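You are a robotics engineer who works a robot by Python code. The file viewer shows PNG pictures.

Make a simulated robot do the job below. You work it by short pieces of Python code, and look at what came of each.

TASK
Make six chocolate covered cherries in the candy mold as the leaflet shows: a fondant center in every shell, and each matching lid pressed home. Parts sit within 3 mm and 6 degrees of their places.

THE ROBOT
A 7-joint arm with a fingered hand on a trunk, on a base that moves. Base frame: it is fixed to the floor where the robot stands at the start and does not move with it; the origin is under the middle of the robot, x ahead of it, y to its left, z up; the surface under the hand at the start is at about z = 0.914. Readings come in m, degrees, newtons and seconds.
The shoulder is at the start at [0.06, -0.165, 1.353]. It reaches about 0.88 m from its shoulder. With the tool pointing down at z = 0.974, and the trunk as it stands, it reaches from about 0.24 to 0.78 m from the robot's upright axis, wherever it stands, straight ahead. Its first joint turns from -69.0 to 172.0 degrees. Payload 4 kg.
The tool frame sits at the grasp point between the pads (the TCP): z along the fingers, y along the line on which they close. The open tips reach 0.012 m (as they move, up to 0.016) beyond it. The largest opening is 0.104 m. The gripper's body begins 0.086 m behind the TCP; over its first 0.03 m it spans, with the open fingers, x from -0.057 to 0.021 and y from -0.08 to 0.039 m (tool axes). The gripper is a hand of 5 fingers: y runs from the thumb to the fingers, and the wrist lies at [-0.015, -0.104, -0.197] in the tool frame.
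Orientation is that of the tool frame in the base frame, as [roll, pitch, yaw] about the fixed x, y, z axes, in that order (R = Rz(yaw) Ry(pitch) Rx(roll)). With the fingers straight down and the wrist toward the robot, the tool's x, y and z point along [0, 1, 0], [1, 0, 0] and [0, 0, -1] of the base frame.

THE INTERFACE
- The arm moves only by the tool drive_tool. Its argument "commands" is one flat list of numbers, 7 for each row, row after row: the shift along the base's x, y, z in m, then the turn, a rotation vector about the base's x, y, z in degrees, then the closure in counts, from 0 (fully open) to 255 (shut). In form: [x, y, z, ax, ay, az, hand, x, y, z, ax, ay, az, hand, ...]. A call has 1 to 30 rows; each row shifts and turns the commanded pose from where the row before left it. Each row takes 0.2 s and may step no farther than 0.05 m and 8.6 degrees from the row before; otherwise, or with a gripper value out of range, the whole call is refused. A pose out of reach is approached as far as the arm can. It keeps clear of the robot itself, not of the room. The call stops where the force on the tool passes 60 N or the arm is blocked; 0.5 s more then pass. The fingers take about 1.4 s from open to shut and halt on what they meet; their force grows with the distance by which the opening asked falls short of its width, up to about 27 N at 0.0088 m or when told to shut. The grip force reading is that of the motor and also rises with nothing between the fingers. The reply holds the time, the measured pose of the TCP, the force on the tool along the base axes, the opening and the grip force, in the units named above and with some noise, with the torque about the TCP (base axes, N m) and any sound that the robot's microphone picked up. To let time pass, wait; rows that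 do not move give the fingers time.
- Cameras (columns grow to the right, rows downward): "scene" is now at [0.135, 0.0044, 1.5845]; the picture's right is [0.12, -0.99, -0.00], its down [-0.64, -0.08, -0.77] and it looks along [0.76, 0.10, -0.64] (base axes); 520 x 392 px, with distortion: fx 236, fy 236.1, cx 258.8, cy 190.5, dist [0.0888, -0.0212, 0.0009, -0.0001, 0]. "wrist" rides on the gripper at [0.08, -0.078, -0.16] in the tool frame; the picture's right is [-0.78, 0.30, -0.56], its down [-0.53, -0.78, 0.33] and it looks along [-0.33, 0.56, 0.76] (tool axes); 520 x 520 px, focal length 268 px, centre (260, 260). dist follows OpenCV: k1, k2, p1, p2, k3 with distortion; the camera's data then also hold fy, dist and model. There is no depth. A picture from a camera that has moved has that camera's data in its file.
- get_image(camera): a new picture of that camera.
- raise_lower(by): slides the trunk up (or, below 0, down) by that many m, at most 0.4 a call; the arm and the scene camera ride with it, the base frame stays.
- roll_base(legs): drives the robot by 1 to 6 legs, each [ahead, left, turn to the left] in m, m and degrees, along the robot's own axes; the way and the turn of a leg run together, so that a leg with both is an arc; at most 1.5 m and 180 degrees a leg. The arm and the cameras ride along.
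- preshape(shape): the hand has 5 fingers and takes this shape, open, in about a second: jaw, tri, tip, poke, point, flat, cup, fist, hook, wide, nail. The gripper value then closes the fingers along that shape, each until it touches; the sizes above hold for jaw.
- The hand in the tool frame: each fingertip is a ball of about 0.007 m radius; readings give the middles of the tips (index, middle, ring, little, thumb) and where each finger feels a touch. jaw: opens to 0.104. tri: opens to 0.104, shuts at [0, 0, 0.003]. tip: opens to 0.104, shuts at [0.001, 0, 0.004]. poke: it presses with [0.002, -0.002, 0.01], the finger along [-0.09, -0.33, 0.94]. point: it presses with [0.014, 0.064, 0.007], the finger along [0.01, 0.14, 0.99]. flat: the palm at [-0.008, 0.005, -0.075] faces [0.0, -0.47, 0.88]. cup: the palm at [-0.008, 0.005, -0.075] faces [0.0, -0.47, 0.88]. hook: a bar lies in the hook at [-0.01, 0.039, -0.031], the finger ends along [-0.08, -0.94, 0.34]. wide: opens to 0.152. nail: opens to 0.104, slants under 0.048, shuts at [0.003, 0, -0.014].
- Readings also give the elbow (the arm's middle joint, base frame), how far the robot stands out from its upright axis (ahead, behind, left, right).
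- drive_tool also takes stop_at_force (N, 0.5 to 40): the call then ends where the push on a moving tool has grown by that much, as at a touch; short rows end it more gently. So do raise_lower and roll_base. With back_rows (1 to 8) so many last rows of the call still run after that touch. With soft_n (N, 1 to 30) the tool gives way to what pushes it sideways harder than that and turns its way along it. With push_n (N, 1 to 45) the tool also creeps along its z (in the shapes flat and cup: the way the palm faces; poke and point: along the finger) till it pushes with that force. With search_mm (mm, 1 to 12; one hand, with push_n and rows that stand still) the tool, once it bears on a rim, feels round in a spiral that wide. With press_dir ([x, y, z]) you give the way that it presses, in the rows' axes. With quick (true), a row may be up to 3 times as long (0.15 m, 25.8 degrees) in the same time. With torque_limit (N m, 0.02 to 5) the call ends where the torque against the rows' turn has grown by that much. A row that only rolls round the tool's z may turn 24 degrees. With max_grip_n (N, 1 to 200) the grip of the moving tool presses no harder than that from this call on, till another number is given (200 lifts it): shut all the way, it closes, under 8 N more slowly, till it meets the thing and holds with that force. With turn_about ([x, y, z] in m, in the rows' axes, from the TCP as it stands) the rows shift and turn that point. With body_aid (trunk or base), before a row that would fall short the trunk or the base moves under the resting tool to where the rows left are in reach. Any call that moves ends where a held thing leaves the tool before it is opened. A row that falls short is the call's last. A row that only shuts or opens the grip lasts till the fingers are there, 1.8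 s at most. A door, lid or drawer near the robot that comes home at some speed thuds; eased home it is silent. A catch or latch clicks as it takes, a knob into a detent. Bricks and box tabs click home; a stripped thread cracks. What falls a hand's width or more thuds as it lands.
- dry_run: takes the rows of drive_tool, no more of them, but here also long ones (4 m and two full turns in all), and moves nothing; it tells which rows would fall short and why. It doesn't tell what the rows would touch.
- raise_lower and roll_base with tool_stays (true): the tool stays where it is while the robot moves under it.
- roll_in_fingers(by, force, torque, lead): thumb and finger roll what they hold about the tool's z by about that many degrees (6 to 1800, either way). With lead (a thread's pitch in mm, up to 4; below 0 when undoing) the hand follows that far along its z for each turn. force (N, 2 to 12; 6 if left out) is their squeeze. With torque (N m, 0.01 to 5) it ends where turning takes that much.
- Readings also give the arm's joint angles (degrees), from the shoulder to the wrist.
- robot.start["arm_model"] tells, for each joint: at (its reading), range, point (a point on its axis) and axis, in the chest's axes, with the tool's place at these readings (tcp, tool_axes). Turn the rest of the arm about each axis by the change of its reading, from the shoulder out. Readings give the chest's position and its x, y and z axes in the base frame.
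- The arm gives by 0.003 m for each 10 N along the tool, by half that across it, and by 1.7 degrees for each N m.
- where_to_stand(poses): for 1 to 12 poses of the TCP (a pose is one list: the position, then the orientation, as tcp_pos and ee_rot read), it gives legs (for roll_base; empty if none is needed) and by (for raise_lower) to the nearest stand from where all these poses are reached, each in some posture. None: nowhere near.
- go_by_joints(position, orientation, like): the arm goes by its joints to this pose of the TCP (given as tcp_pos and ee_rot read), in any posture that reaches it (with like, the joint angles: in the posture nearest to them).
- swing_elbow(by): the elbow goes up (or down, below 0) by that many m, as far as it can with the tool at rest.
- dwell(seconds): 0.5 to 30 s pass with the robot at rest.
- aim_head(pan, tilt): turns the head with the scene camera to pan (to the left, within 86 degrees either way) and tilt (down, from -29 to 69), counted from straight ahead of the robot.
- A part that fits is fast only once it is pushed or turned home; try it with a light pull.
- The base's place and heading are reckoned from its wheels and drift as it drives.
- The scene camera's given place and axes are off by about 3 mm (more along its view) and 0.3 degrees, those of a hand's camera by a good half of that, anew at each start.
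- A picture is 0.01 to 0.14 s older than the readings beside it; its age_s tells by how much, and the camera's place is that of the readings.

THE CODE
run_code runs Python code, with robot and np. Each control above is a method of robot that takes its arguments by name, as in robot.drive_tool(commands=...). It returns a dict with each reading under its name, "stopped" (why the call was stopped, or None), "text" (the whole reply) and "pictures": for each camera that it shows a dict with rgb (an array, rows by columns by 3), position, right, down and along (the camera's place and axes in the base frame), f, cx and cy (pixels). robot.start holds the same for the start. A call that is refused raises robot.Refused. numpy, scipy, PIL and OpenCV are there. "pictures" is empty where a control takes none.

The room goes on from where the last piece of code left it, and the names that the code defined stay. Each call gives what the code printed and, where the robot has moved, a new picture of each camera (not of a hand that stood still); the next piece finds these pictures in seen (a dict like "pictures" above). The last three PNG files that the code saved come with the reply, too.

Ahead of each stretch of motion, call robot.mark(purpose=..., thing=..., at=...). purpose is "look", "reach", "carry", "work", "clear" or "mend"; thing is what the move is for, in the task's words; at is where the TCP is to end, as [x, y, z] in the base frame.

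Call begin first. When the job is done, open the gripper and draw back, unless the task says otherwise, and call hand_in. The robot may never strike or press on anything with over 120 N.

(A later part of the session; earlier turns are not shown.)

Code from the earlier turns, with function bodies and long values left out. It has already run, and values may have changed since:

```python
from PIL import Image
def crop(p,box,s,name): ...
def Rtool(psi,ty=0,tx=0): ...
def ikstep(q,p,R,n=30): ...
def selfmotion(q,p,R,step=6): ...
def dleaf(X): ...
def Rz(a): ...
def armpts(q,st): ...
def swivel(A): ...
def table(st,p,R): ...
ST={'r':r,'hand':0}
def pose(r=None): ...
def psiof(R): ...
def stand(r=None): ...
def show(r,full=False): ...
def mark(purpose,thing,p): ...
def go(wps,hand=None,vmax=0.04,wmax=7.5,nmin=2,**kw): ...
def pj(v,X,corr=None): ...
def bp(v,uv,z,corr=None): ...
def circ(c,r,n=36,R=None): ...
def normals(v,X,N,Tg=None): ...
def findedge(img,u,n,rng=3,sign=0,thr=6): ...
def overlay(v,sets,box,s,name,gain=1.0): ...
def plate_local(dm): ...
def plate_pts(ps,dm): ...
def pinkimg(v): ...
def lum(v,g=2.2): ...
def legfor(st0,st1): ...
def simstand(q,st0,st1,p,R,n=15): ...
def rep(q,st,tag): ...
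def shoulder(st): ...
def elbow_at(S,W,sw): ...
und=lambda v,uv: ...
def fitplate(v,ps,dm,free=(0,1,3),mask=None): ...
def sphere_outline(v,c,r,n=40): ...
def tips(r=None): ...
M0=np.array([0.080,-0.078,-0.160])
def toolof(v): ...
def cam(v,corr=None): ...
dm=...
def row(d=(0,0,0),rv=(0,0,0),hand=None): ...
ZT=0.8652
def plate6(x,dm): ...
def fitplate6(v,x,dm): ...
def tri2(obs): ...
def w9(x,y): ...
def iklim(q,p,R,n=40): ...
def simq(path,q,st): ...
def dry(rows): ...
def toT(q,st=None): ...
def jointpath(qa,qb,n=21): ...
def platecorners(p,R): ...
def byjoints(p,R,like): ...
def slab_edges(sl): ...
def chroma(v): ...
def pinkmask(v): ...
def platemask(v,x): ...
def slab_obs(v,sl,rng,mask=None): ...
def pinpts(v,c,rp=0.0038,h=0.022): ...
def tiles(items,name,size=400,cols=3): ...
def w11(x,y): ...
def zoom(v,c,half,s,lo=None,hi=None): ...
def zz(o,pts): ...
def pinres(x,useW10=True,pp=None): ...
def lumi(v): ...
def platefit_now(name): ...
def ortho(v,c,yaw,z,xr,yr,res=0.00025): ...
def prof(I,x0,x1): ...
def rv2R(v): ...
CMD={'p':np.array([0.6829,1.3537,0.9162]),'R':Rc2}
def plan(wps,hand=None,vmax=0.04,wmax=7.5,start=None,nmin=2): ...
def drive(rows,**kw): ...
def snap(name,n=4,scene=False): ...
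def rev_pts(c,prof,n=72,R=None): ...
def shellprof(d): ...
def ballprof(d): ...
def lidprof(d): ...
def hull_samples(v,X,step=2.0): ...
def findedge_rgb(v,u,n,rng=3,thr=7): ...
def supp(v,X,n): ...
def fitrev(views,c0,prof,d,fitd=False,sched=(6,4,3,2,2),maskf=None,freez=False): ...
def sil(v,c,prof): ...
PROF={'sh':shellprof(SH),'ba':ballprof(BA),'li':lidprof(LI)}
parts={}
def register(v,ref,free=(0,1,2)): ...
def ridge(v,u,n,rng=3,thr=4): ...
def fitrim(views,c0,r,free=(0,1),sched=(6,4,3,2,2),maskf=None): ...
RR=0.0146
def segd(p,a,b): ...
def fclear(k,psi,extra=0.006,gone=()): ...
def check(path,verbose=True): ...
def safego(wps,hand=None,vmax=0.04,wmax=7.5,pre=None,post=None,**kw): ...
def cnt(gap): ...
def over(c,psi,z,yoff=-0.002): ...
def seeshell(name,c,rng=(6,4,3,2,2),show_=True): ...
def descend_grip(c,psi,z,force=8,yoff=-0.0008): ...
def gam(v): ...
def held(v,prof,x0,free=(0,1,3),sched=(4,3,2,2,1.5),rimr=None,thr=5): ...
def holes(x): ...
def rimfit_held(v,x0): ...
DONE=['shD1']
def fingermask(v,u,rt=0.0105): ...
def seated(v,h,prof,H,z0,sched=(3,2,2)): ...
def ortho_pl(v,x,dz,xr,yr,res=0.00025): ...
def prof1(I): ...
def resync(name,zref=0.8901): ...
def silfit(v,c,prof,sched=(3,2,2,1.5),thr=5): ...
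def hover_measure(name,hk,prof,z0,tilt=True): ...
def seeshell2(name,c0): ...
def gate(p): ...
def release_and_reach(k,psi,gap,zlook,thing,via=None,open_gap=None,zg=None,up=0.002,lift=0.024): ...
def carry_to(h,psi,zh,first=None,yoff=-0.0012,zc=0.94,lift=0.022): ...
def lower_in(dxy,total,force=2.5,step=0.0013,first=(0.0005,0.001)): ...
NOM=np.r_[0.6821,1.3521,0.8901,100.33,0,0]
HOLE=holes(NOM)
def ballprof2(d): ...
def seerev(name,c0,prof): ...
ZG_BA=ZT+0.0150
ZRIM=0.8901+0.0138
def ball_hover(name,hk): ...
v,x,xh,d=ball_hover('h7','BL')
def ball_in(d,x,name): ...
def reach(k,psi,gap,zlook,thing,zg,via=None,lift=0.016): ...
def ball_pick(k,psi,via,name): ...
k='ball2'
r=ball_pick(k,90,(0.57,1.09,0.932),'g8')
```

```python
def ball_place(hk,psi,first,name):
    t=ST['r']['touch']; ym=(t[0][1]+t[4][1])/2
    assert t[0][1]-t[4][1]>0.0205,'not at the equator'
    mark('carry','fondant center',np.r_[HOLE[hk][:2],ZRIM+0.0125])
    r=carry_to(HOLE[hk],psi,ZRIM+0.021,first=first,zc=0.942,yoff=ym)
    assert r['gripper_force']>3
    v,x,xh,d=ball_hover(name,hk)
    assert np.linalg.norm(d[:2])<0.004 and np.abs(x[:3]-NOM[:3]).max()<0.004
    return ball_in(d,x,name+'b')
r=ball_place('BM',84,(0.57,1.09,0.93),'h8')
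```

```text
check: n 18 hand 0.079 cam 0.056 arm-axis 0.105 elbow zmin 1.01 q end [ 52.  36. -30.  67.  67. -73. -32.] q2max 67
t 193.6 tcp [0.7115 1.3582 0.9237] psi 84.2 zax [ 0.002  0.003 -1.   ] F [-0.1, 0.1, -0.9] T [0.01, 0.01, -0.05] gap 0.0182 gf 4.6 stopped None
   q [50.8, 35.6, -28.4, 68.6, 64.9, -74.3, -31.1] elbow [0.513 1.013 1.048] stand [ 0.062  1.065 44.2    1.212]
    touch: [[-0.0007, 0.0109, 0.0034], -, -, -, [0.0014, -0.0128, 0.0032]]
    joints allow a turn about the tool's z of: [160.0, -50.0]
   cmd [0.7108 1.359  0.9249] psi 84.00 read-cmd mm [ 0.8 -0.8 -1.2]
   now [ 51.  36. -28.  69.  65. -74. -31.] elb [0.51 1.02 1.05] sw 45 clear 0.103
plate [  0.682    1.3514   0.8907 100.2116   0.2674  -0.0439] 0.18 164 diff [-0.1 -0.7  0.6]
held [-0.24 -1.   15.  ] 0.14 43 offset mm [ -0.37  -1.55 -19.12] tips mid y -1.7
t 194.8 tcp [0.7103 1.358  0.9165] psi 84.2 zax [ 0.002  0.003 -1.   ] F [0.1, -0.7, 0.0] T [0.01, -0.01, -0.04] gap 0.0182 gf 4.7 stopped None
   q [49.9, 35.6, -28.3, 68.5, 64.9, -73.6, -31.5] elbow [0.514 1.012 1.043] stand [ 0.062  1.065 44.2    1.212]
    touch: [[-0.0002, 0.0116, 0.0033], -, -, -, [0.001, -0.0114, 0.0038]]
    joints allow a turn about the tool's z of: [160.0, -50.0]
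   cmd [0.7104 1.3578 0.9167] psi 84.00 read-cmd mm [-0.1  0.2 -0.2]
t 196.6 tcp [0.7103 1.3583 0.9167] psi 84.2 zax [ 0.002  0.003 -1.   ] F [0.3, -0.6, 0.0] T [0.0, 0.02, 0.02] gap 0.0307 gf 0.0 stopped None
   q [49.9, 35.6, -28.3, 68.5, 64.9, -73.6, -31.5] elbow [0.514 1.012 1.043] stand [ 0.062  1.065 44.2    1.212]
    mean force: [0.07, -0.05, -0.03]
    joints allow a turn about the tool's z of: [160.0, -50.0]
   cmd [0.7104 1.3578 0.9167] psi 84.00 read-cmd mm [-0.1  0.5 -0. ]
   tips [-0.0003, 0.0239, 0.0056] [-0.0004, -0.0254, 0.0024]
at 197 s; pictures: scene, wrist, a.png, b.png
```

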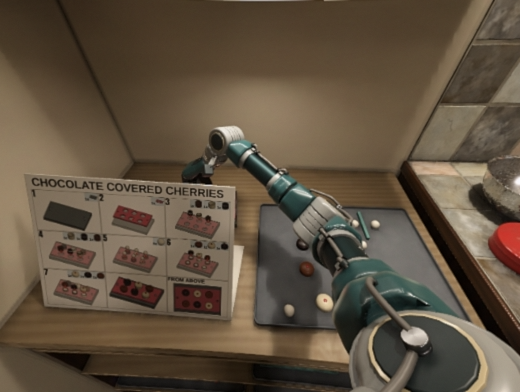

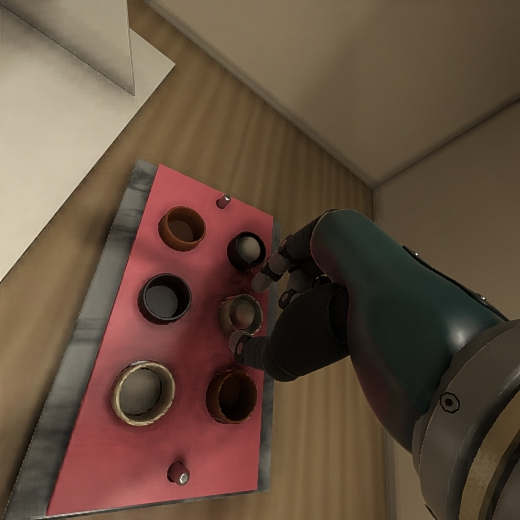

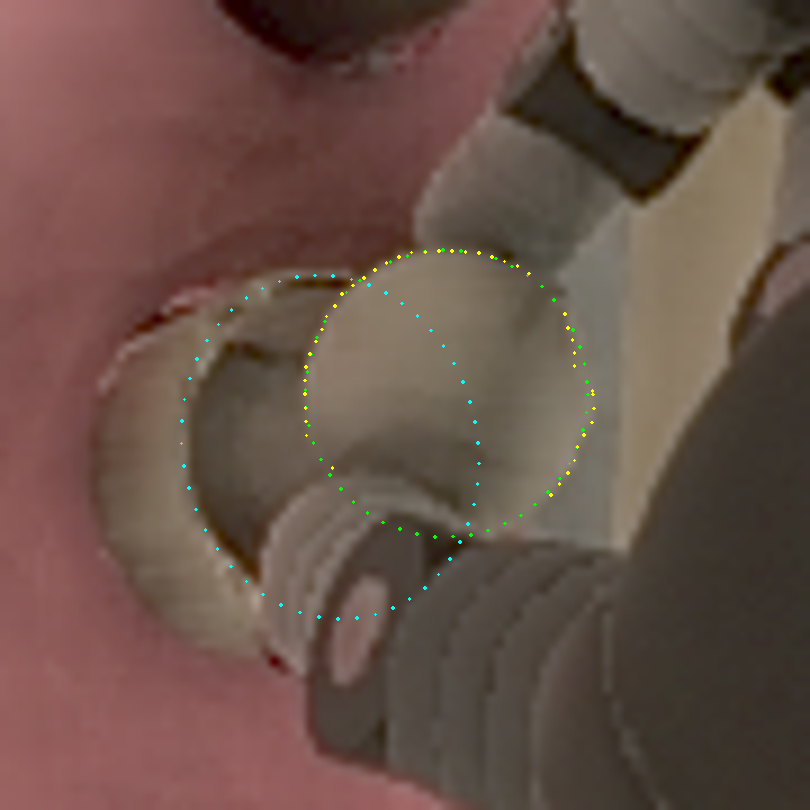

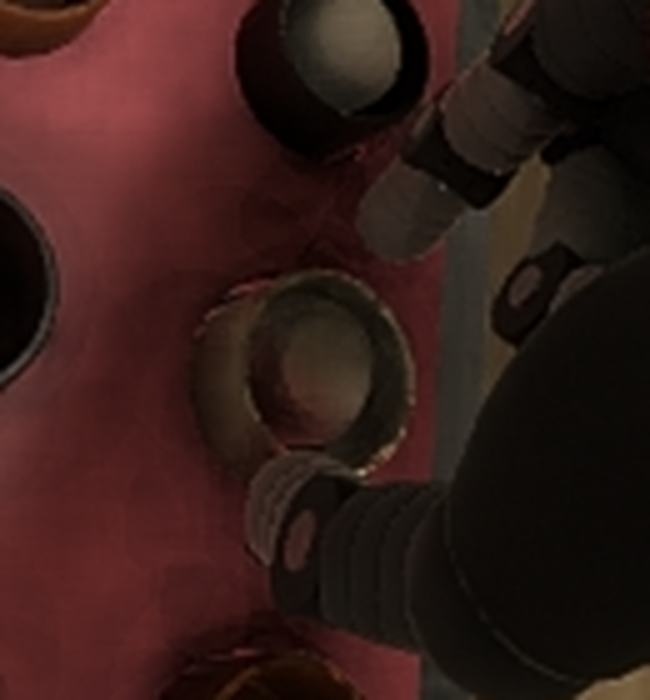

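```python
k='ball3'; parts[k]=np.array([0.4055,1.0662,ZT])
r=ball_pick(k,100,(0.54,1.095,0.932),'g9')
r=ball_place('FL',100,(0.55,1.095,0.93),'h9')
```

```text
check: n 17 hand 0.059 cam 0.057 arm-axis 0.105 elbow zmin 1.04 q end [-48.  44.  40. 143.  83. -74. -40.] q2max 70
t 201.3 tcp [0.4036 1.0663 0.9079] psi 100.1 zax [ 0.     0.007 -1.   ] F [0.8, 0.4, -0.7] T [-0.02, 0.01, -0.02] gap 0.0332 gf 0.1 stopped None
   q [-45.0, 42.1, 39.2, 143.8, 81.2, -76.9, -39.4] elbow [0.264 0.708 1.031] stand [ 0.06   1.063 44.2    1.21 ]
    joints allow a turn about the tool's z of: [0.0, -190.0]
   cmd [0.4054 1.067  0.9092] psi 100.00 read-cmd mm [-1.8 -0.7 -1.3]
   now [-45.  42.  39. 144.  81. -77. -39.] elb [0.26 0.71 1.03] sw 65 clear 0.240
found [0.4069 1.0679 0.8652] 0.35 57 moved mm [1.4 1.7 0. ]
t 203.1 tcp [0.4079 1.068  0.8788] psi 100.1 zax [ 0.001  0.005 -1.   ] F [0.8, 0.2, -0.2] T [0.01, 0.01, -0.02] gap 0.0332 gf 0.0 stopped None
   q [-45.0, 40.9, 34.0, 140.7, 77.3, -73.8, -42.7] elbow [0.258 0.708 1.022] stand [ 0.06   1.063 44.2    1.21 ]
    joints allow a turn about the tool's z of: [10.0, -200.0]
   cmd [0.4066 1.0693 0.8802] psi 100.00 read-cmd mm [ 1.3 -1.3 -1.4]
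t 204.8 tcp [0.4077 1.0682 0.8791] psi 100.1 zax [ 0.     0.007 -1.   ] F [0.0, 1.2, 0.5] T [-0.03, -0.02, 0.01] gap 0.0113 gf 5.1 stopped None
   q [-45.0, 40.9, 33.9, 140.8, 77.3, -73.8, -42.7] elbow [0.258 0.708 1.022] stand [ 0.06   1.063 44.2    1.21 ]
    mean force: [-0.21, -0.16, 0.01]
    touch: [[0.001, 0.01, 0.0044], -, -, -, [0.0013, -0.0135, 0.0036]]
    joints allow a turn about the tool's z of: [10.0, -200.0]
   cmd [0.4066 1.0693 0.8802] psi 100.00 read-cmd mm [ 1.1 -1.1 -1.1]
[[0.0002, 0.0137, 0.0053], [-0.0095, -0.0044, -0.0548], [-0.0252, -0.0064, -0.0631], [-0.036, -0.0069, -0.0681], [0.0, -0.0181, 0.0029]]
Traceback (most recent call last):
  File "code81", line 3, in <module>
    r=ball_pick(k,100,(0.54,1.095,0.932),'g9')
  File "code79", line 16, in ball_pick
    assert 0.016<r['finger_gap']<0.025 and r['gripper_force']>3
           ^^^^^^^^^^^^^^^^^^^^^^^^^^^^^^^^^^^^^^^^^^^^^^^^^^^^
AssertionError
at 205 s; pictures: scene, wrist, a.png, b.png
```

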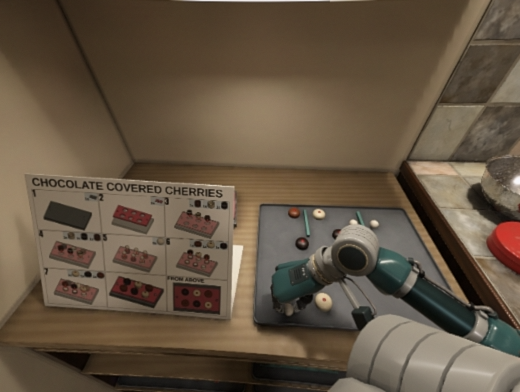

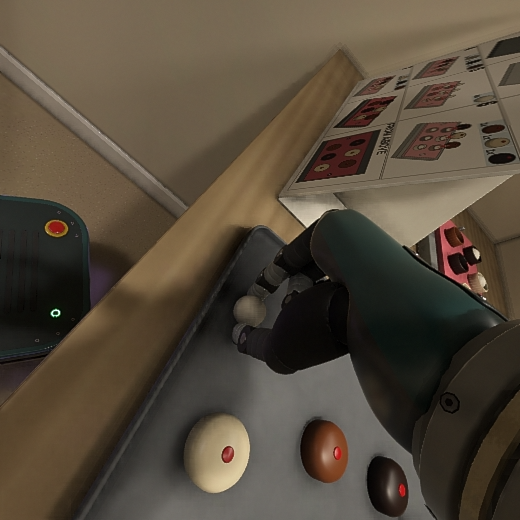

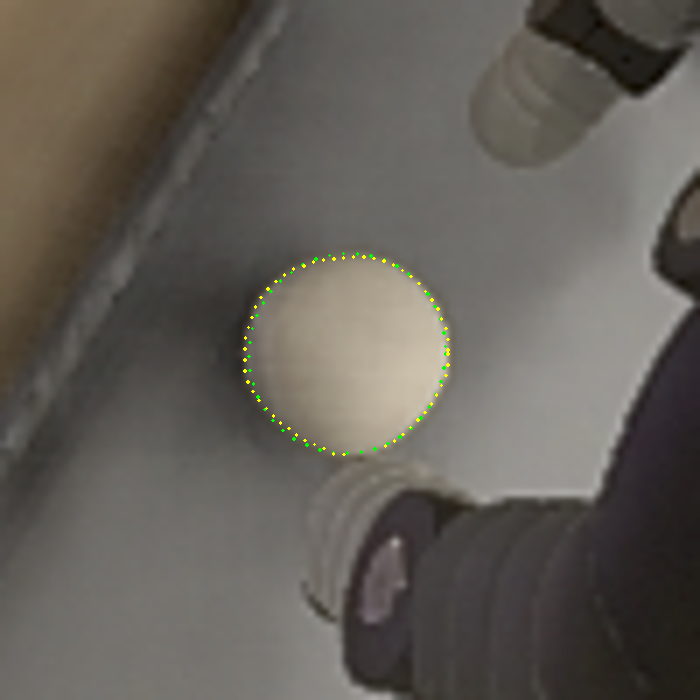

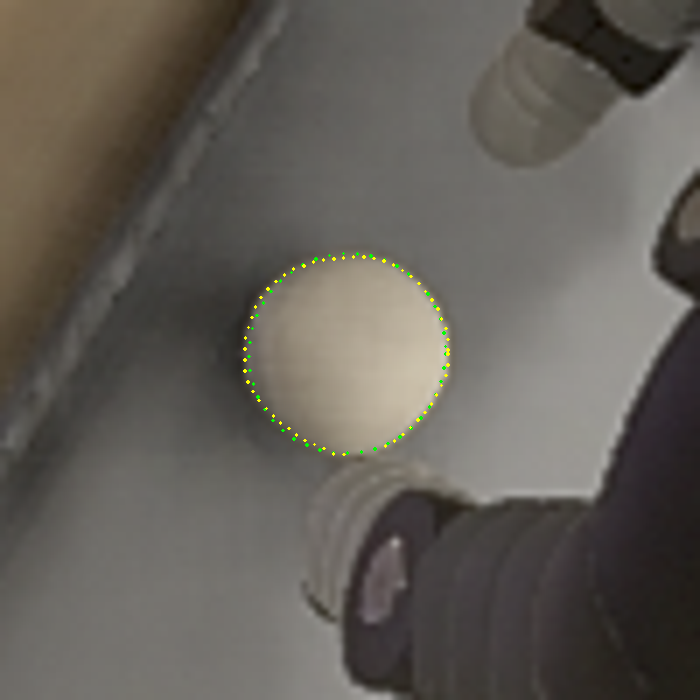

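```python
v=snap('g9b',3); x1,ch,Ro,e,ee=held(v,PROF['ba'],[0,-0.0018,0.0145,0,0],free=(0,1),sched=(4,3,2,1.5)); print(x1*1000,e)
assert abs(x1[0])<0.003
DONE.append(k)
def ball_pick(k,psi,via,name):
    r=reach(k,psi,0.035,ZT+0.044,'fondant center',ZG_BA,via=via)
    v,c=seerev(name,parts[k],PROF['ba']); Image.open('a.png').save('c.png')
    assert np.linalg.norm(c-parts[k])<0.006
    r=descend_grip(c,psi,ZG_BA,force=4.5,yoff=-0.0015); t=r['touch']
    assert t[0][1]-t[4][1]>0.0205 and r['gripper_force']>3 and abs(t[0][0]+t[4][0])<0.005
    DONE.append(k); return r
r=ball_place('FL',100,(0.55,1.095,0.93),'h9')
```

```text
[ 1.7149 -1.8584 14.5     0.      0.    ] 0.2690047175703114
check: n 22 hand 0.063 cam 0.023 arm-axis 0.072 elbow zmin 1.03 q end [ 54.  32. -36.  69.  72. -76. -39.] q2max 71
t 210.2 tcp [0.6439 1.4038 0.9262] psi 100.1 zax [ 0.001  0.005 -1.   ] F [-0.7, -0.2, -1.2] T [0.01, 0.01, -0.02] gap 0.0113 gf 4.1 stopped None
   q [52.3, 31.5, -33.1, 71.0, 70.0, -77.5, -38.7] elbow [0.507 1.04  1.044] stand [ 0.062  1.066 44.2    1.212]
    touch: [[-0.0001, 0.0104, 0.0042], -, -, -, [0.0013, -0.0126, 0.004]]
    joints allow a turn about the tool's z of: [130.0, -50.0]
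   cmd [0.6433 1.4035 0.9249] psi 100.00 read-cmd mm [0.5 0.3 1.3]
   now [ 52.  32. -33.  71.  70. -78. -39.] elb [0.51 1.04 1.05] sw 45 clear 0.069
plate [  0.6816   1.3513   0.8909 100.4333   0.4037   0.0012] 0.16 85 diff [-0.5 -0.8  0.8]
held [ 1.85 -1.82 15.  ] 0.13 49 offset mm [  1.19  -0.49 -18.66] tips mid y -2.2
t 211.2 tcp [0.6452 1.4037 0.9148] psi 100.1 zax [ 0.001  0.005 -1.   ] F [0.9, 0.0, 0.2] T [-0.05, 0.03, -0.04] gap 0.0113 gf 4.3 stopped None
   q [51.6, 31.3, -33.2, 70.4, 69.9, -76.7, -39.4] elbow [0.508 1.039 1.04 ] stand [ 0.062  1.067 44.2    1.212]
    touch: [[-0.0009, 0.0111, 0.0052], -, -, -, [0.0013, -0.0126, 0.0031]]
    joints allow a turn about the tool's z of: [180.0, -50.0]
   cmd [0.6447 1.4033 0.9169] psi 100.00 read-cmd mm [ 0.4  0.4 -2.1]
t 213.0 tcp [0.6453 1.4036 0.9149] psi 100.1 zax [ 0.001  0.005 -1.   ] F [0.3, -0.3, -0.4] T [-0.01, 0.0, 0.02] gap 0.0341 gf 0.0 stopped None
   q [51.6, 31.3, -33.2, 70.4, 69.9, -76.7, -39.4] elbow [0.508 1.039 1.04 ] stand [ 0.062  1.067 44.2    1.212]
    mean force: [0.08, -0.13, 0.02]
    joints allow a turn about the tool's z of: [180.0, -50.0]
   cmd [0.6447 1.4033 0.9169] psi 100.00 read-cmd mm [ 0.6  0.3 -2. ]
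   tips [-0.0001, 0.0238, 0.0036] [0.0, -0.0244, 0.0029]
at 213 s; pictures: scene, wrist, a.png, b.png
```

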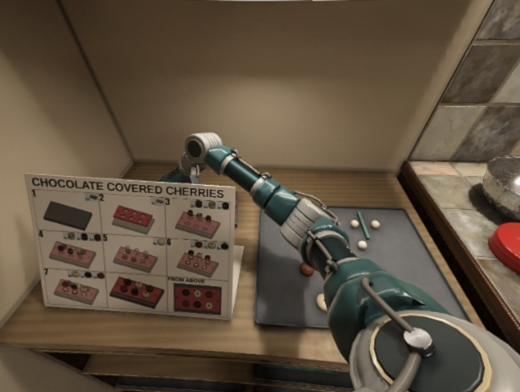

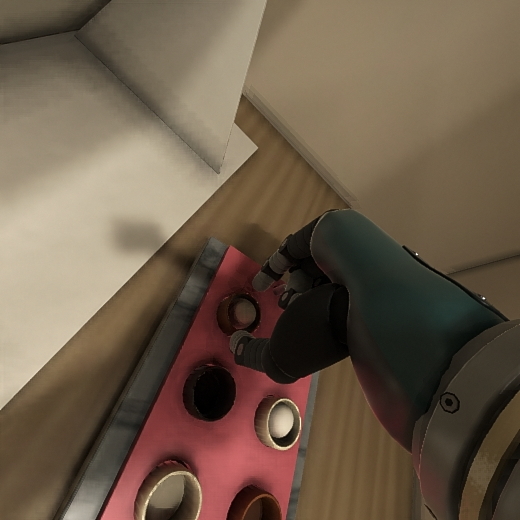

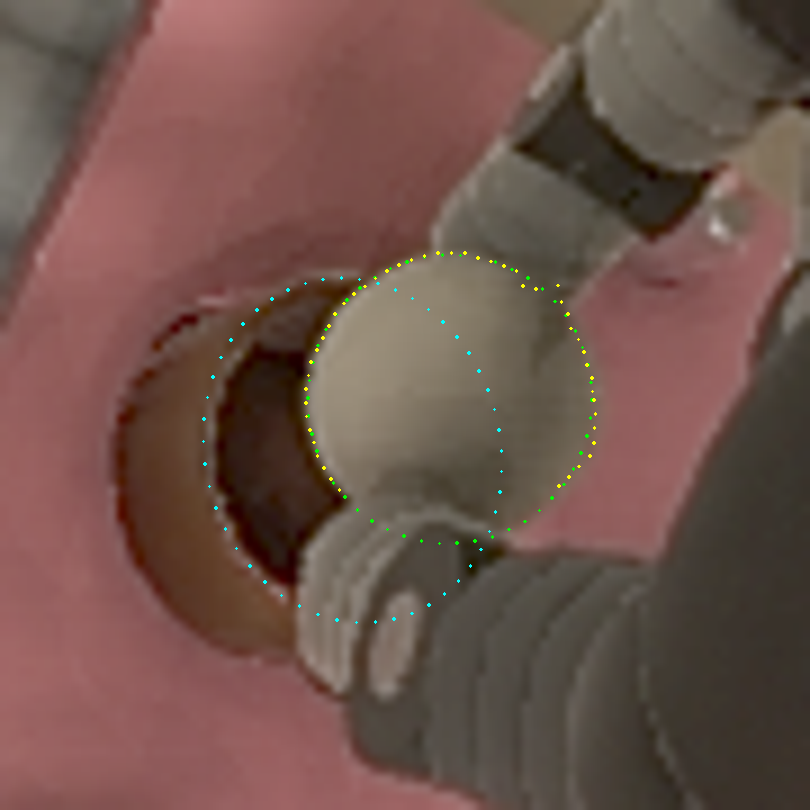

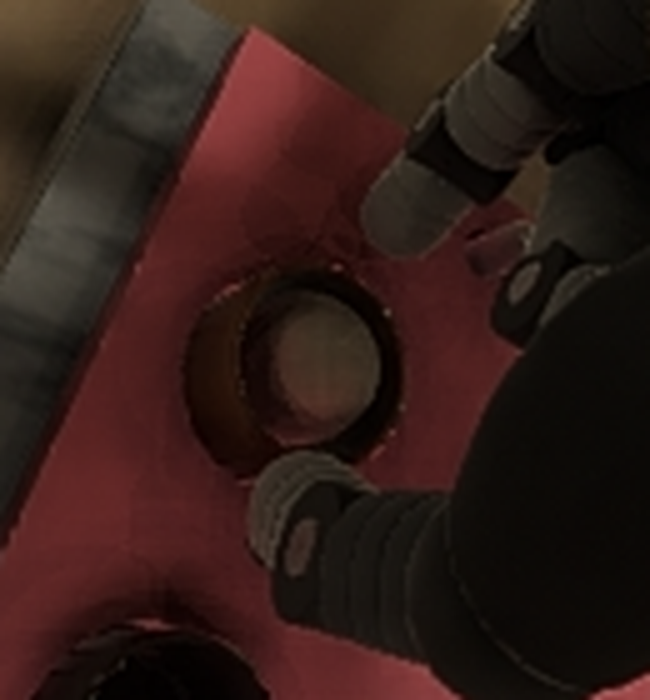

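```python
k='ball6'; parts[k]=np.array([0.598,0.8692,ZT])
r=ball_pick(k,86,(0.635,1.0,0.93),'g10')
r=ball_place('FM',96,(0.63,0.98,0.93),'h10')
```

```text
check: n 19 hand 0.118 cam 0.028 arm-axis 0.071 elbow zmin 1.05 q end [-44.  47.  62.  98.  97. -89. -69.] q2max 74
t 217.9 tcp [0.5965 0.87   0.9082] psi 86.2 zax [-0.003  0.004 -1.   ] F [0.5, 0.1, 0.3] T [-0.01, 0.07, 0.0] gap 0.0352 gf 0.0 stopped None
   q [-39.0, 45.6, 61.5, 99.1, 93.3, -92.7, -67.0] elbow [0.295 0.713 1.03 ] stand [ 0.061  1.062 44.2    1.212]
    joints allow a turn about the tool's z of: [140.0, -130.0]
   cmd [0.5981 0.87   0.9092] psi 86.00 read-cmd mm [-1.6 -0.  -1. ]
   now [-39.  46.  62.  99.  93. -93. -67.] elb [0.3  0.71 1.03] sw 57 clear 0.381
found [0.5993 0.8699 0.8652] 0.24 54 moved mm [1.3 0.7 0. ]
t 219.6 tcp [0.5989 0.8717 0.8803] psi 86.2 zax [-0.003  0.004 -1.   ] F [-0.6, 1.0, -0.7] T [0.01, 0.02, 0.0] gap 0.0352 gf 0.1 stopped None
   q [-39.1, 44.9, 58.1, 97.4, 92.4, -89.4, -69.5] elbow [0.292 0.714 1.023] stand [ 0.06   1.062 44.2    1.21 ]
    joints allow a turn about the tool's z of: [330.0, -130.0]
   cmd [0.5994 0.8714 0.8802] psi 86.00 read-cmd mm [-0.5  0.2  0.1]
t 221.3 tcp [0.5988 0.8717 0.8807] psi 86.2 zax [-0.003  0.004 -1.   ] F [0.0, -0.1, 0.1] T [0.01, 0.02, -0.01] gap 0.0138 gf 4.3 stopped None
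   q [-39.2, 44.9, 58.2, 97.4, 92.5, -89.4, -69.5] elbow [0.292 0.714 1.023] stand [ 0.06   1.062 44.2    1.21 ]
    mean force: [0.12, -0.09, 0.12]
    touch: [[0.0008, 0.0088, 0.0039], -, -, -, [-0.0001, -0.0142, 0.0038]]
    joints allow a turn about the tool's z of: [330.0, -130.0]
   cmd [0.5994 0.8714 0.8802] psi 86.00 read-cmd mm [-0.6  0.3  0.5]
[[0.0, 0.0136, 0.0051], [-0.0085, -0.0036, -0.0542], [-0.0248, -0.0065, -0.062], [-0.0361, -0.0069, -0.0679], [0.0, -0.0196, 0.0032]]
check: n 20 hand 0.124 cam 0.026 arm-axis 0.097 elbow zmin 1.03 q end [ 48.  40. -33.  78.  74. -75. -35.] q2max 74
t 226.4 tcp [0.6546 1.3515 0.9247] psi 96.2 zax [-0.  0. -1.] F [-0.6, 0.2, -1.4] T [0.0, 0.01, -0.01] gap 0.0142 gf 4.5 stopped None
   q [47.3, 39.1, -30.7, 78.7, 72.2, -77.1, -35.0] elbow [0.51  0.991 1.039] stand [ 0.061  1.066 44.2    1.211]
    touch: [[0.0013, 0.0085, 0.0037], -, -, -, [-0.0011, -0.014, 0.0051]]
    joints allow a turn about the tool's z of: [120.0, -80.0]
   cmd [0.6533 1.3496 0.9249] psi 96.00 read-cmd mm [ 1.3  1.9 -0.2]
   now [ 47.  39. -31.  79.  72. -77. -35.] elb [0.51 0.99 1.04] sw 49 clear 0.092
plate [  0.6811   1.3502   0.8898 100.3704   0.361   -0.2884] 0.10 109 diff [-1.  -1.9 -0.3]
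held [ 0.84 -2.59 15.  ] 0.17 50 offset mm [ -0.18  -1.96 -20.26] tips mid y -3.0
t 227.7 tcp [0.6528 1.3475 0.9155] psi 96.2 zax [-0.  0. -1.] F [0.8, -0.1, 0.2] T [-0.02, 0.01, 0.0] gap 0.0146 gf 4.5 stopped None
   q [46.1, 39.2, -30.7, 78.8, 72.0, -76.1, -35.4] elbow [0.507 0.985 1.037] stand [ 0.061  1.066 44.2    1.211]
    touch: [[0.0008, 0.0093, 0.0043], -, -, -, [0.0002, -0.0136, 0.0053]]
    joints allow a turn about the tool's z of: [120.0, -80.0]
   cmd [0.6536 1.3484 0.9158] psi 96.00 read-cmd mm [-0.8 -0.9 -0.3]
t 229.4 tcp [0.6532 1.3473 0.9157] psi 96.2 zax [-0.  0. -1.] F [-0.4, -0.3, -0.6] T [0.01, 0.01, 0.0] gap 0.0333 gf 0.1 stopped None
   q [46.1, 39.2, -30.7, 78.7, 72.0, -76.1, -35.5] elbow [0.507 0.985 1.037] stand [ 0.061  1.066 44.2    1.211]
    mean force: [-0.09, -0.03, -0.27]
    joints allow a turn about the tool's z of: [120.0, -80.0]
   cmd [0.6536 1.3484 0.9158] psi 96.00 read-cmd mm [-0.3 -1.1 -0.1]
   tips [0.0001, 0.0244, 0.0036] [-0.0001, -0.0244, 0.0027]
at 229 s; pictures: scene, wrist, c.png, a.png, b.png
```

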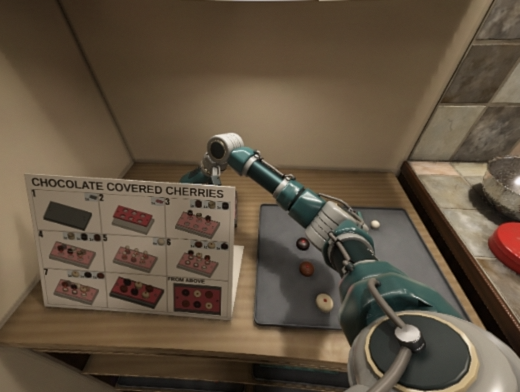

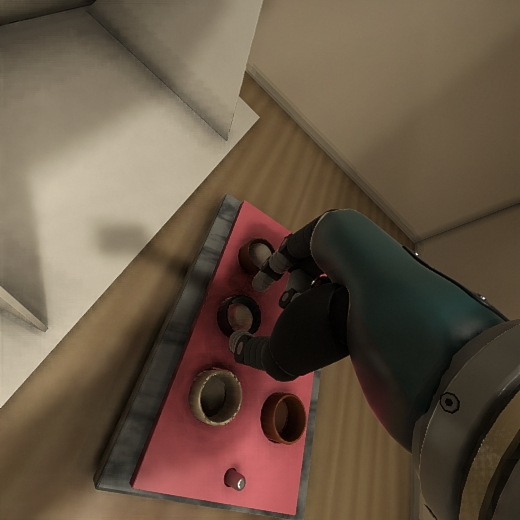

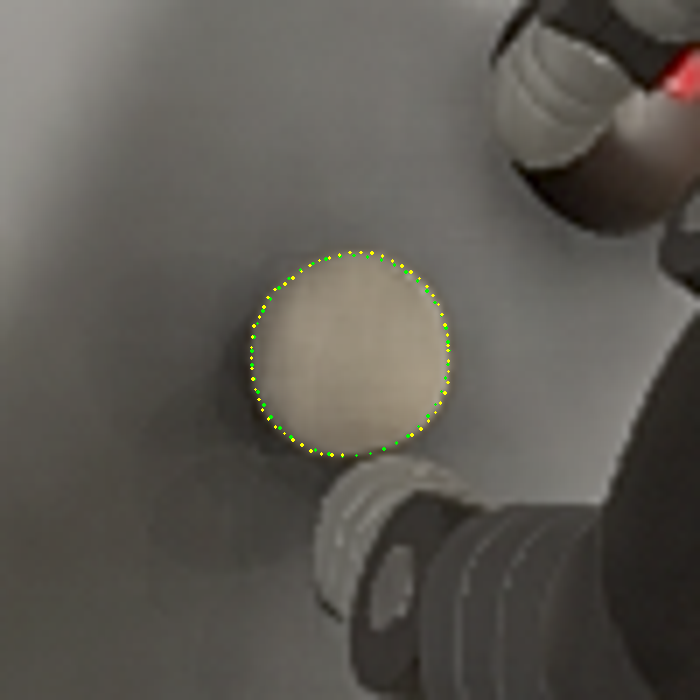

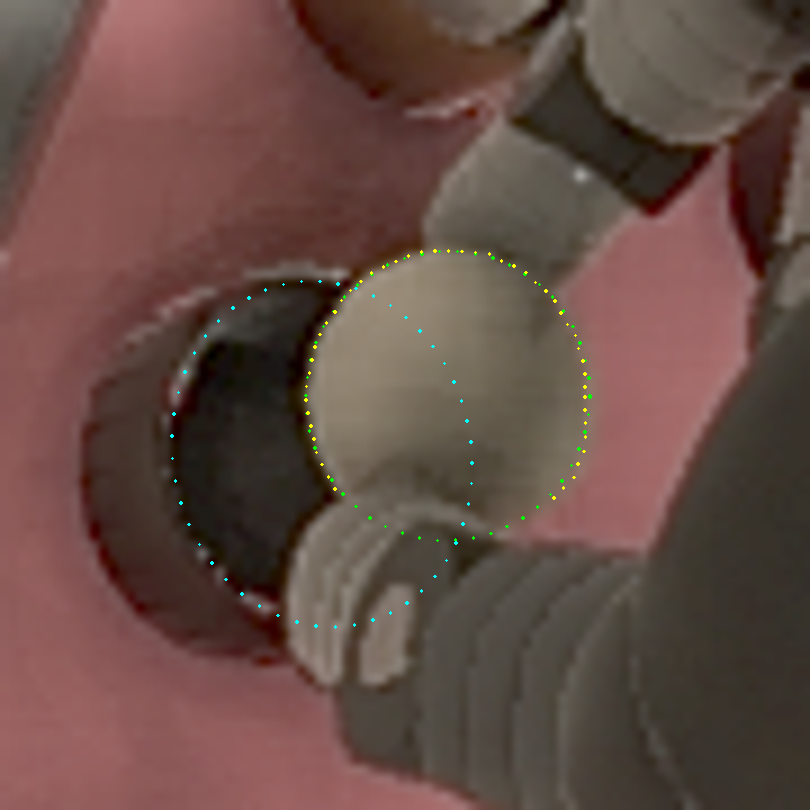

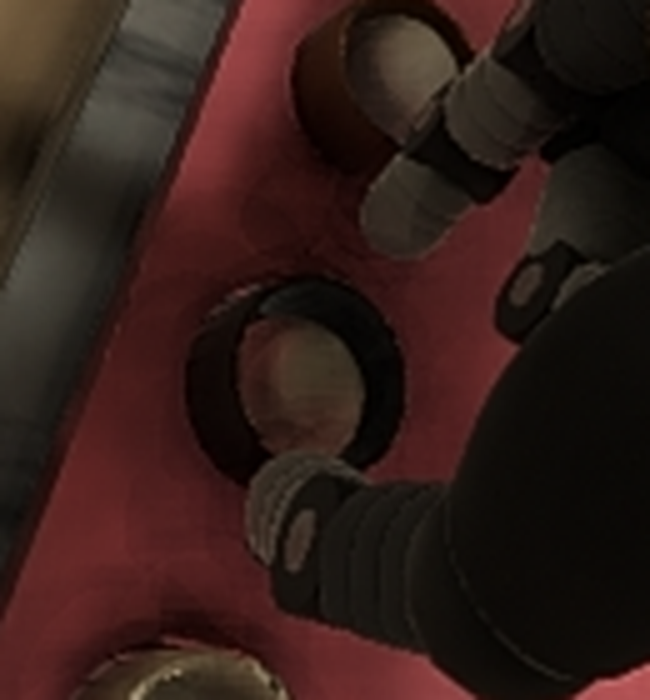

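```python
def safego(wps,hand=None,vmax=0.04,wmax=7.5,**kw):
    rows,path=plan(wps,hand,vmax,wmax)
    hc,cc,ac,qs=check(path); d=dry(rows)
    assert len(rows)<=30 and hc>0.012 and cc>0.015 and ac>0.062 and max(q[1] for q in qs)<79 and d.startswith('every row'),(len(rows),d)
    r=drive(rows,**kw); rep(np.array(r['joint angles']),stand(),'now'); return r
k='ball5'; parts[k]=np.array([0.6772,0.8172,ZT])
r=ball_pick(k,35,(0.685,0.97,0.928),'g11')
r=ball_place('BR',78,(0.69,0.95,0.928),'h11')
```

```text
check: n 18 hand 0.130 cam 0.032 arm-axis 0.096 elbow zmin 1.04 q end [-44.  46.  64.  96.  76. -69. -26.] q2max 76
t 234.0 tcp [0.6772 0.8167 0.9067] psi 35.2 zax [-0.004 -0.001 -1.   ] F [-0.4, -0.1, 0.0] T [-0.02, 0.0, 0.03] gap 0.0348 gf 0.0 stopped None
   q [-40.9, 44.8, 64.3, 97.7, 73.8, -71.7, -25.4] elbow [0.286 0.708 1.033] stand [ 0.06   1.063 44.2    1.21 ]
    joints allow a turn about the tool's z of: [180.0, -150.0]
   cmd [0.6779 0.8177 0.9092] psi 35.00 read-cmd mm [-0.6 -1.  -2.5]
   now [-41.  45.  64.  98.  74. -72. -25.] elb [0.29 0.71 1.03] sw 57 clear 0.380
found [0.6796 0.8179 0.8652] 0.24 60 moved mm [2.4 0.7 0. ]
t 235.7 tcp [0.6801 0.8191 0.8789] psi 35.2 zax [-0.005  0.001 -1.   ] F [0.3, -0.2, -0.3] T [0.0, 0.02, 0.02] gap 0.0348 gf 0.1 stopped None
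   q [-39.3, 43.8, 60.5, 95.6, 72.7, -68.6, -27.2] elbow [0.289 0.713 1.024] stand [ 0.06   1.063 44.2    1.21 ]
    joints allow a turn about the tool's z of: [110.0, -150.0]
   cmd [0.6808 0.8187 0.8802] psi 35.00 read-cmd mm [-0.7  0.4 -1.3]
t 237.4 tcp [0.6802 0.8192 0.8791] psi 35.2 zax [-0.005  0.001 -1.   ] F [0.0, 0.1, -0.4] T [0.02, -0.01, 0.03] gap 0.0195 gf 4.5 stopped None
   q [-39.4, 43.8, 60.5, 95.6, 72.7, -68.6, -27.1] elbow [0.287 0.716 1.026] stand [ 0.06   1.063 44.2    1.21 ]
    mean force: [0.11, -0.05, -0.11]
    touch: [[0.0008, 0.0124, 0.0025], -, -, -, [-0.0012, -0.0126, 0.0025]]
    joints allow a turn about the tool's z of: [110.0, -150.0]
   cmd [0.6808 0.8187 0.8802] psi 35.00 read-cmd mm [-0.6  0.4 -1.1]
[[0.001, 0.0173, 0.004], [-0.0095, -0.0026, -0.0531], [-0.0231, -0.0055, -0.062], [-0.036, -0.0074, -0.0688], [-0.0008, -0.0181, 0.0028]]
check: n 20 hand 0.141 cam 0.046 arm-axis 0.138 elbow zmin 1.03 q end [ 47.  45. -30.  75.  70. -71. -25.] q2max 77
t 242.6 tcp [0.7203 1.302  0.9236] psi 77.8 zax [ 0.003 -0.001 -1.   ] F [0.6, 0.6, -0.3] T [0.01, 0.03, 0.02] gap 0.0194 gf 4.8 stopped None
   q [45.4, 44.9, -28.3, 77.0, 68.0, -71.4, -24.1] elbow [0.514 0.955 1.05 ] stand [ 0.062  1.065 44.2    1.21 ]
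    touch: [[0.002, 0.0121, 0.0032], -, -, -, [-0.0011, -0.0112, 0.0029]]
    joints allow a turn about the tool's z of: [120.0, -60.0]
   cmd [0.7206 1.3025 0.9249] psi 78.00 read-cmd mm [-0.3 -0.5 -1.3]
   now [ 45.  45. -28.  77.  68. -71. -24.] elb [0.51 0.96 1.05] sw 52 clear 0.134
plate [  0.6825   1.3508   0.8911 100.303    0.1721  -0.0322] 0.13 172 diff [ 0.4 -1.3  1. ]
held [-0.19  0.14 15.  ] 0.27 47 offset mm [  0.14  -1.54 -18.96] tips mid y 0.3
t 243.9 tcp [0.7182 1.3012 0.9171] psi 77.9 zax [ 0.002 -0.    -1.   ] F [-0.4, -0.2, -0.3] T [0.0, -0.01, 0.0] gap 0.0194 gf 4.7 stopped None
   q [44.6, 44.9, -28.3, 76.9, 67.9, -70.7, -24.5] elbow [0.51  0.953 1.045] stand [ 0.062  1.065 44.2    1.21 ]
    touch: [[0.0012, 0.0125, 0.0033], -, -, -, [-0.0013, -0.0111, 0.0034]]
    joints allow a turn about the tool's z of: [120.0, -60.0]
   cmd [0.7206 1.3015 0.9171] psi 78.00 read-cmd mm [-2.4 -0.3  0. ]
t 245.6 tcp [0.7188 1.3012 0.9171] psi 77.9 zax [ 0.002 -0.    -1.   ] F [0.2, 0.1, 0.0] T [-0.02, 0.01, 0.0] gap 0.0328 gf 0.1 stopped None
   q [44.6, 44.9, -28.3, 76.8, 67.9, -70.7, -24.6] elbow [0.51  0.953 1.045] stand [ 0.062  1.065 44.2    1.21 ]
    mean force: [-0.06, -0.02, -0.05]
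    joints allow a turn about the tool's z of: [120.0, -60.0]
   cmd [0.7206 1.3015 0.9171] psi 78.00 read-cmd mm [-1.8 -0.2  0. ]
   tips [0.0005, 0.0241, 0.0036] [-0.0002, -0.0256, 0.0029]
at 246 s; pictures: scene, wrist, c.png, a.png, b.png
```

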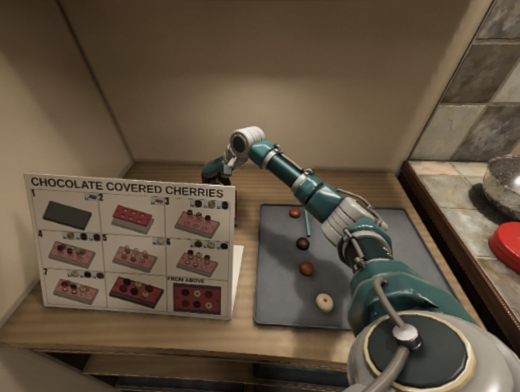

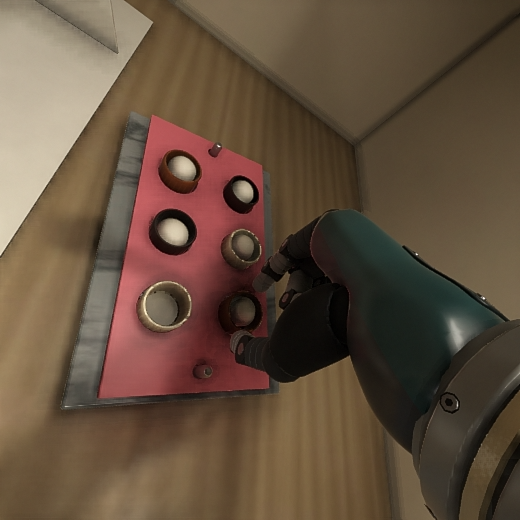

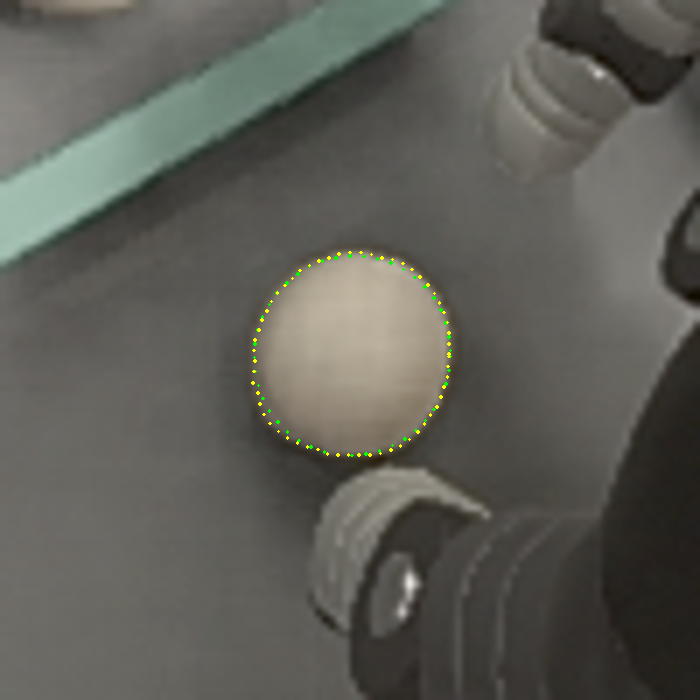

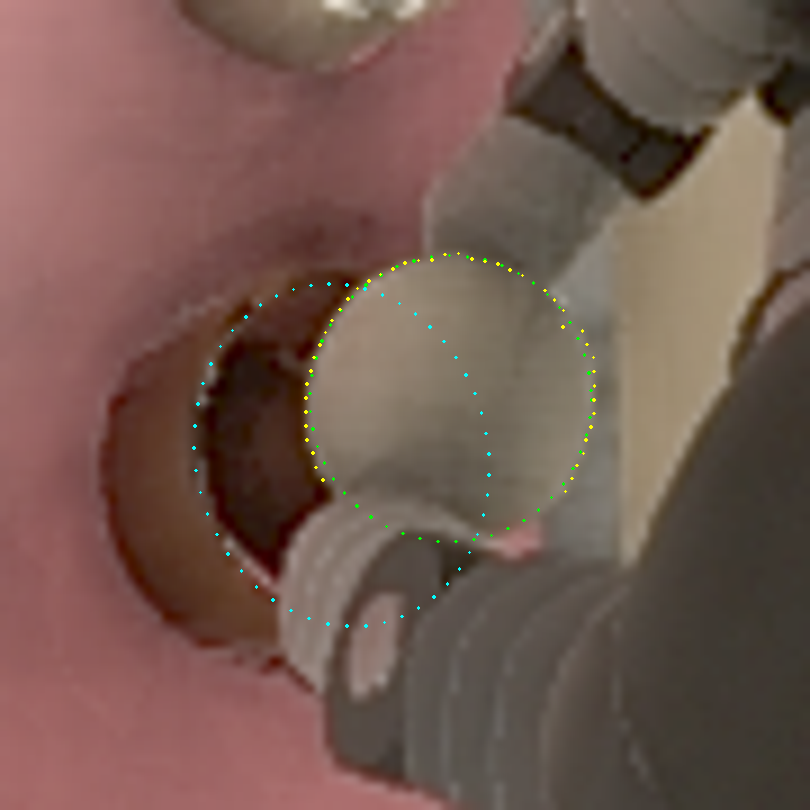

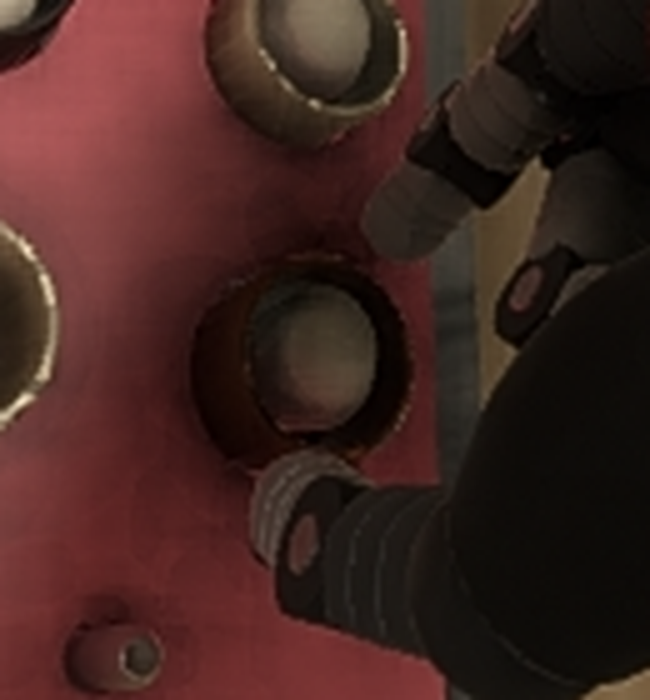

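```python
k='ball4'; parts[k]=np.array([0.6728,0.8758,ZT])
r=ball_pick(k,12,(0.685,1.0,0.925),'g12')
r=ball_place('FR',88,(0.68,0.98,0.925),'h12')
```

```text
check: n 15 hand 0.138 cam 0.040 arm-axis 0.138 elbow zmin 1.04 q end [-43.  46.  56. 112.  52. -68.  17.] q2max 82
Traceback (most recent call last):
  File "code85", line 3, in <module>
    r=ball_pick(k,12,(0.685,1.0,0.925),'g12')
  File "code82", line 6, in ball_pick
    r=reach(k,psi,0.035,ZT+0.044,'fondant center',ZG_BA,via=via)
  File "code79", line 10, in reach
    return safego(w,hand=[ST['hand']]+[cnt(gap)]*(len(w)-1),vmax=0.042)
  File "code84", line 5, in safego
    assert len(rows)<=30 and hc>0.012 and cc>0.015 and ac>0.062 and max(q[1] for q in qs)<79 and d.startswith('every row'),(len(rows),d)
           ^^^^^^^^^^^^^^^^^^^^^^^^^^^^^^^^^^^^^^^^^^^^^^^^^^^^^^^^^^^^^^^^^^^^^^^^^^^^^^^^^^^^^^^^^^^^^^^^^^^^^^^^^^^^^^^
AssertionError: (15, 'every row is in reach')
at 246 s; pictures: scene, wrist
```

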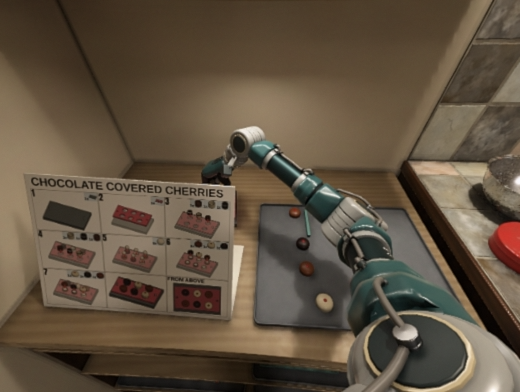

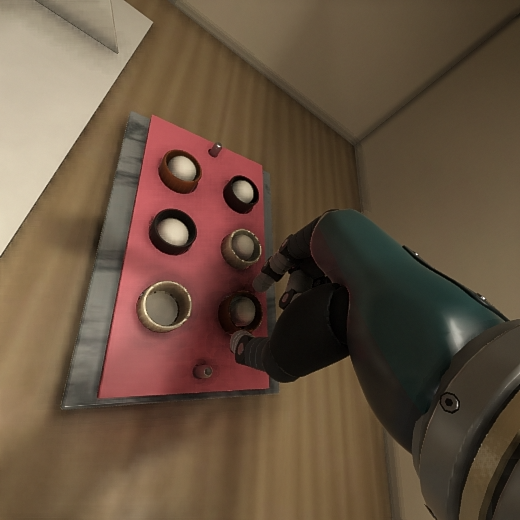

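```python
p=CMD['p'].copy(); c=parts['ball4']; st=stand(); q0_=ST['r']['joint angles']
for f1,f2,vd in [(0.15,0.65,0.685),(0.4,0.9,0.685),(0.55,1.0,0.685),(0.05,0.35,0.685),(0.15,0.5,0.62),(0.4,0.9,0.63),(0.05,0.3,0.63)]:
    ps_=lambda f:Rtool(78+(12-78)*f)
    w=[(p+[0,0,0.016],None),((0.70,1.19,0.938),ps_(f1)),((vd,1.0,0.922),ps_(f2)),over(c,12,ZT+0.044)]
    rows,path=plan(w,vmax=0.042); qs=simq(path,q0_,st); 
    rows2,path2=plan([(path[-1][0]+[0,0,0.003],None),((vd,0.99,0.922),Rtool(88+(12-88)*f2)),((0.685,1.19,0.938),Rtool(88+(12-88)*f1)),over(HOLE['FR'],88,0.925)],start=path[-1],vmax=0.035); qs2=simq(path2,qs[-1],st)
    print(f1,f2,vd,len(rows),'q2max %.0f %.0f'%(max(q[1] for q in qs),max(q[1] for q in qs2)),qs[-1].round(0),qs2[-1].round(0),'cam %.3f'%(min(dleaf(p_+R_@M0)[0] for p_,R_ in path+path2)-0.025))
```

```text
0.15 0.65 0.685 15 q2max 82 128 [-44.  46.  56. 112.  52. -68.  17.] [-66. 128.  36.  87. 141. -26. -46.] cam 0.033
0.4 0.9 0.685 16 q2max 81 128 [-46.  47.  56. 112.  53. -66.  19.] [-65. 128.  35.  87. 142. -26. -47.] cam 0.025
0.55 1.0 0.685 18 q2max 78 127 [-47.  48.  56. 112.  53. -65.  20.] [-66. 127.  36.  87. 140. -27. -46.] cam 0.020
0.05 0.35 0.685 19 q2max 78 129 [-43.  46.  56. 112.  52. -68.  17.] [-64. 129.  34.  87. 144. -26. -49.] cam 0.033
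0.15 0.5 0.62 17 q2max 80 128 [-42.  46.  56. 112.  52. -69.  16.] [-66. 128.  36.  87. 140. -26. -46.] cam 0.033
0.4 0.9 0.63 16 q2max 82 128 [-47.  48.  56. 112.  53. -65.  19.] [-65. 128.  36.  87. 141. -26. -47.] cam 0.026
0.05 0.3 0.63 19 q2max 81 128 [-42.  45.  56. 112.  52. -69.  16.] [-65. 128.  34.  87. 143. -26. -48.] cam 0.033
at 246 s; pictures: none, as the robot has not moved
```

```python
ps_=lambda f:Rtool(78+(12-78)*f)
w_out=[(p+[0,0,0.016],None),((0.70,1.19,0.938),ps_(0.05)),((0.685,1.0,0.922),ps_(0.35)),over(c,12,ZT+0.044)]
rows,path=plan(w_out,vmax=0.042); qs=simq(path,q0_,st); qa=ikstep(qs[-1],*(lambda P,R:(Rz(st[2]).T@(P-[st[0],st[1],st[3]]),Rz(st[2]).T@R))(*over(c,12,ZG_BA)))[0]; print(qa.round(0),swivel(armpts(qa,st)))
for vd,vu,ps1,ps2,z in [(0.685,0.92,70,88,0.915),(0.685,0.95,88,88,0.915),(0.63,0.95,70,88,0.915),(0.60,0.98,75,88,0.915),(0.58,1.0,80,88,0.915),(0.72,0.98,70,88,0.915),(0.72,1.05,30,70,0.915),(0.6,1.05,40,80,0.915),(0.685,0.98,60,88,0.95)]:
    rows2,path2=plan([(np.r_[c[:2],ZG_BA+0.022],None),((vd,vu,z),Rtool(ps1)),((0.685,1.19,0.938),Rtool(ps2)),over(HOLE['FR'],88,0.925)],start=over(c,12,ZG_BA),vmax=0.035); qs2=simq(path2,qa,st)
    print(vd,vu,ps1,ps2,z,len(rows2),'q2max %.0f'%max(q[1] for q in qs2),qs2[-1].round(0),'sw max %.0f'%max(swivel(armpts(q,st)) for q in qs2))
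```

```text
[-42.  45.  52. 110.  50. -64.  17.] 64.25042207467861
0.685 0.92 70 88 0.915 27 q2max 130 [-63. 130.  31.  87. 148. -25. -52.] sw max 130
0.685 0.95 88 88 0.915 31 q2max 131 [-62. 131.  29.  87. 152. -24. -55.] sw max 132
0.63 0.95 70 88 0.915 26 q2max 130 [-63. 130.  31.  87. 149. -25. -52.] sw max 130
0.6 0.98 75 88 0.915 26 q2max 130 [-63. 130.  30.  87. 149. -25. -53.] sw max 130
0.58 1.0 80 88 0.915 27 q2max 130 [-63. 130.  31.  87. 148. -25. -52.] sw max 130
0.72 0.98 70 88 0.915 25 q2max 81 [ 42.  50. -31.  87.  76. -71. -27.] sw max 88
0.72 1.05 30 70 0.915 20 q2max 77 [ 40.  49. -28.  87.  74. -73. -28.] sw max 83
0.6 1.05 40 80 0.915 20 q2max 80 [ 40.  48. -27.  87.  74. -73. -28.] sw max 88
0.685 0.98 60 88 0.95 22 q2max 130 [-63. 130.  31.  87. 149. -25. -52.] sw max 130
at 246 s; pictures: none, as the robot has not moved
```

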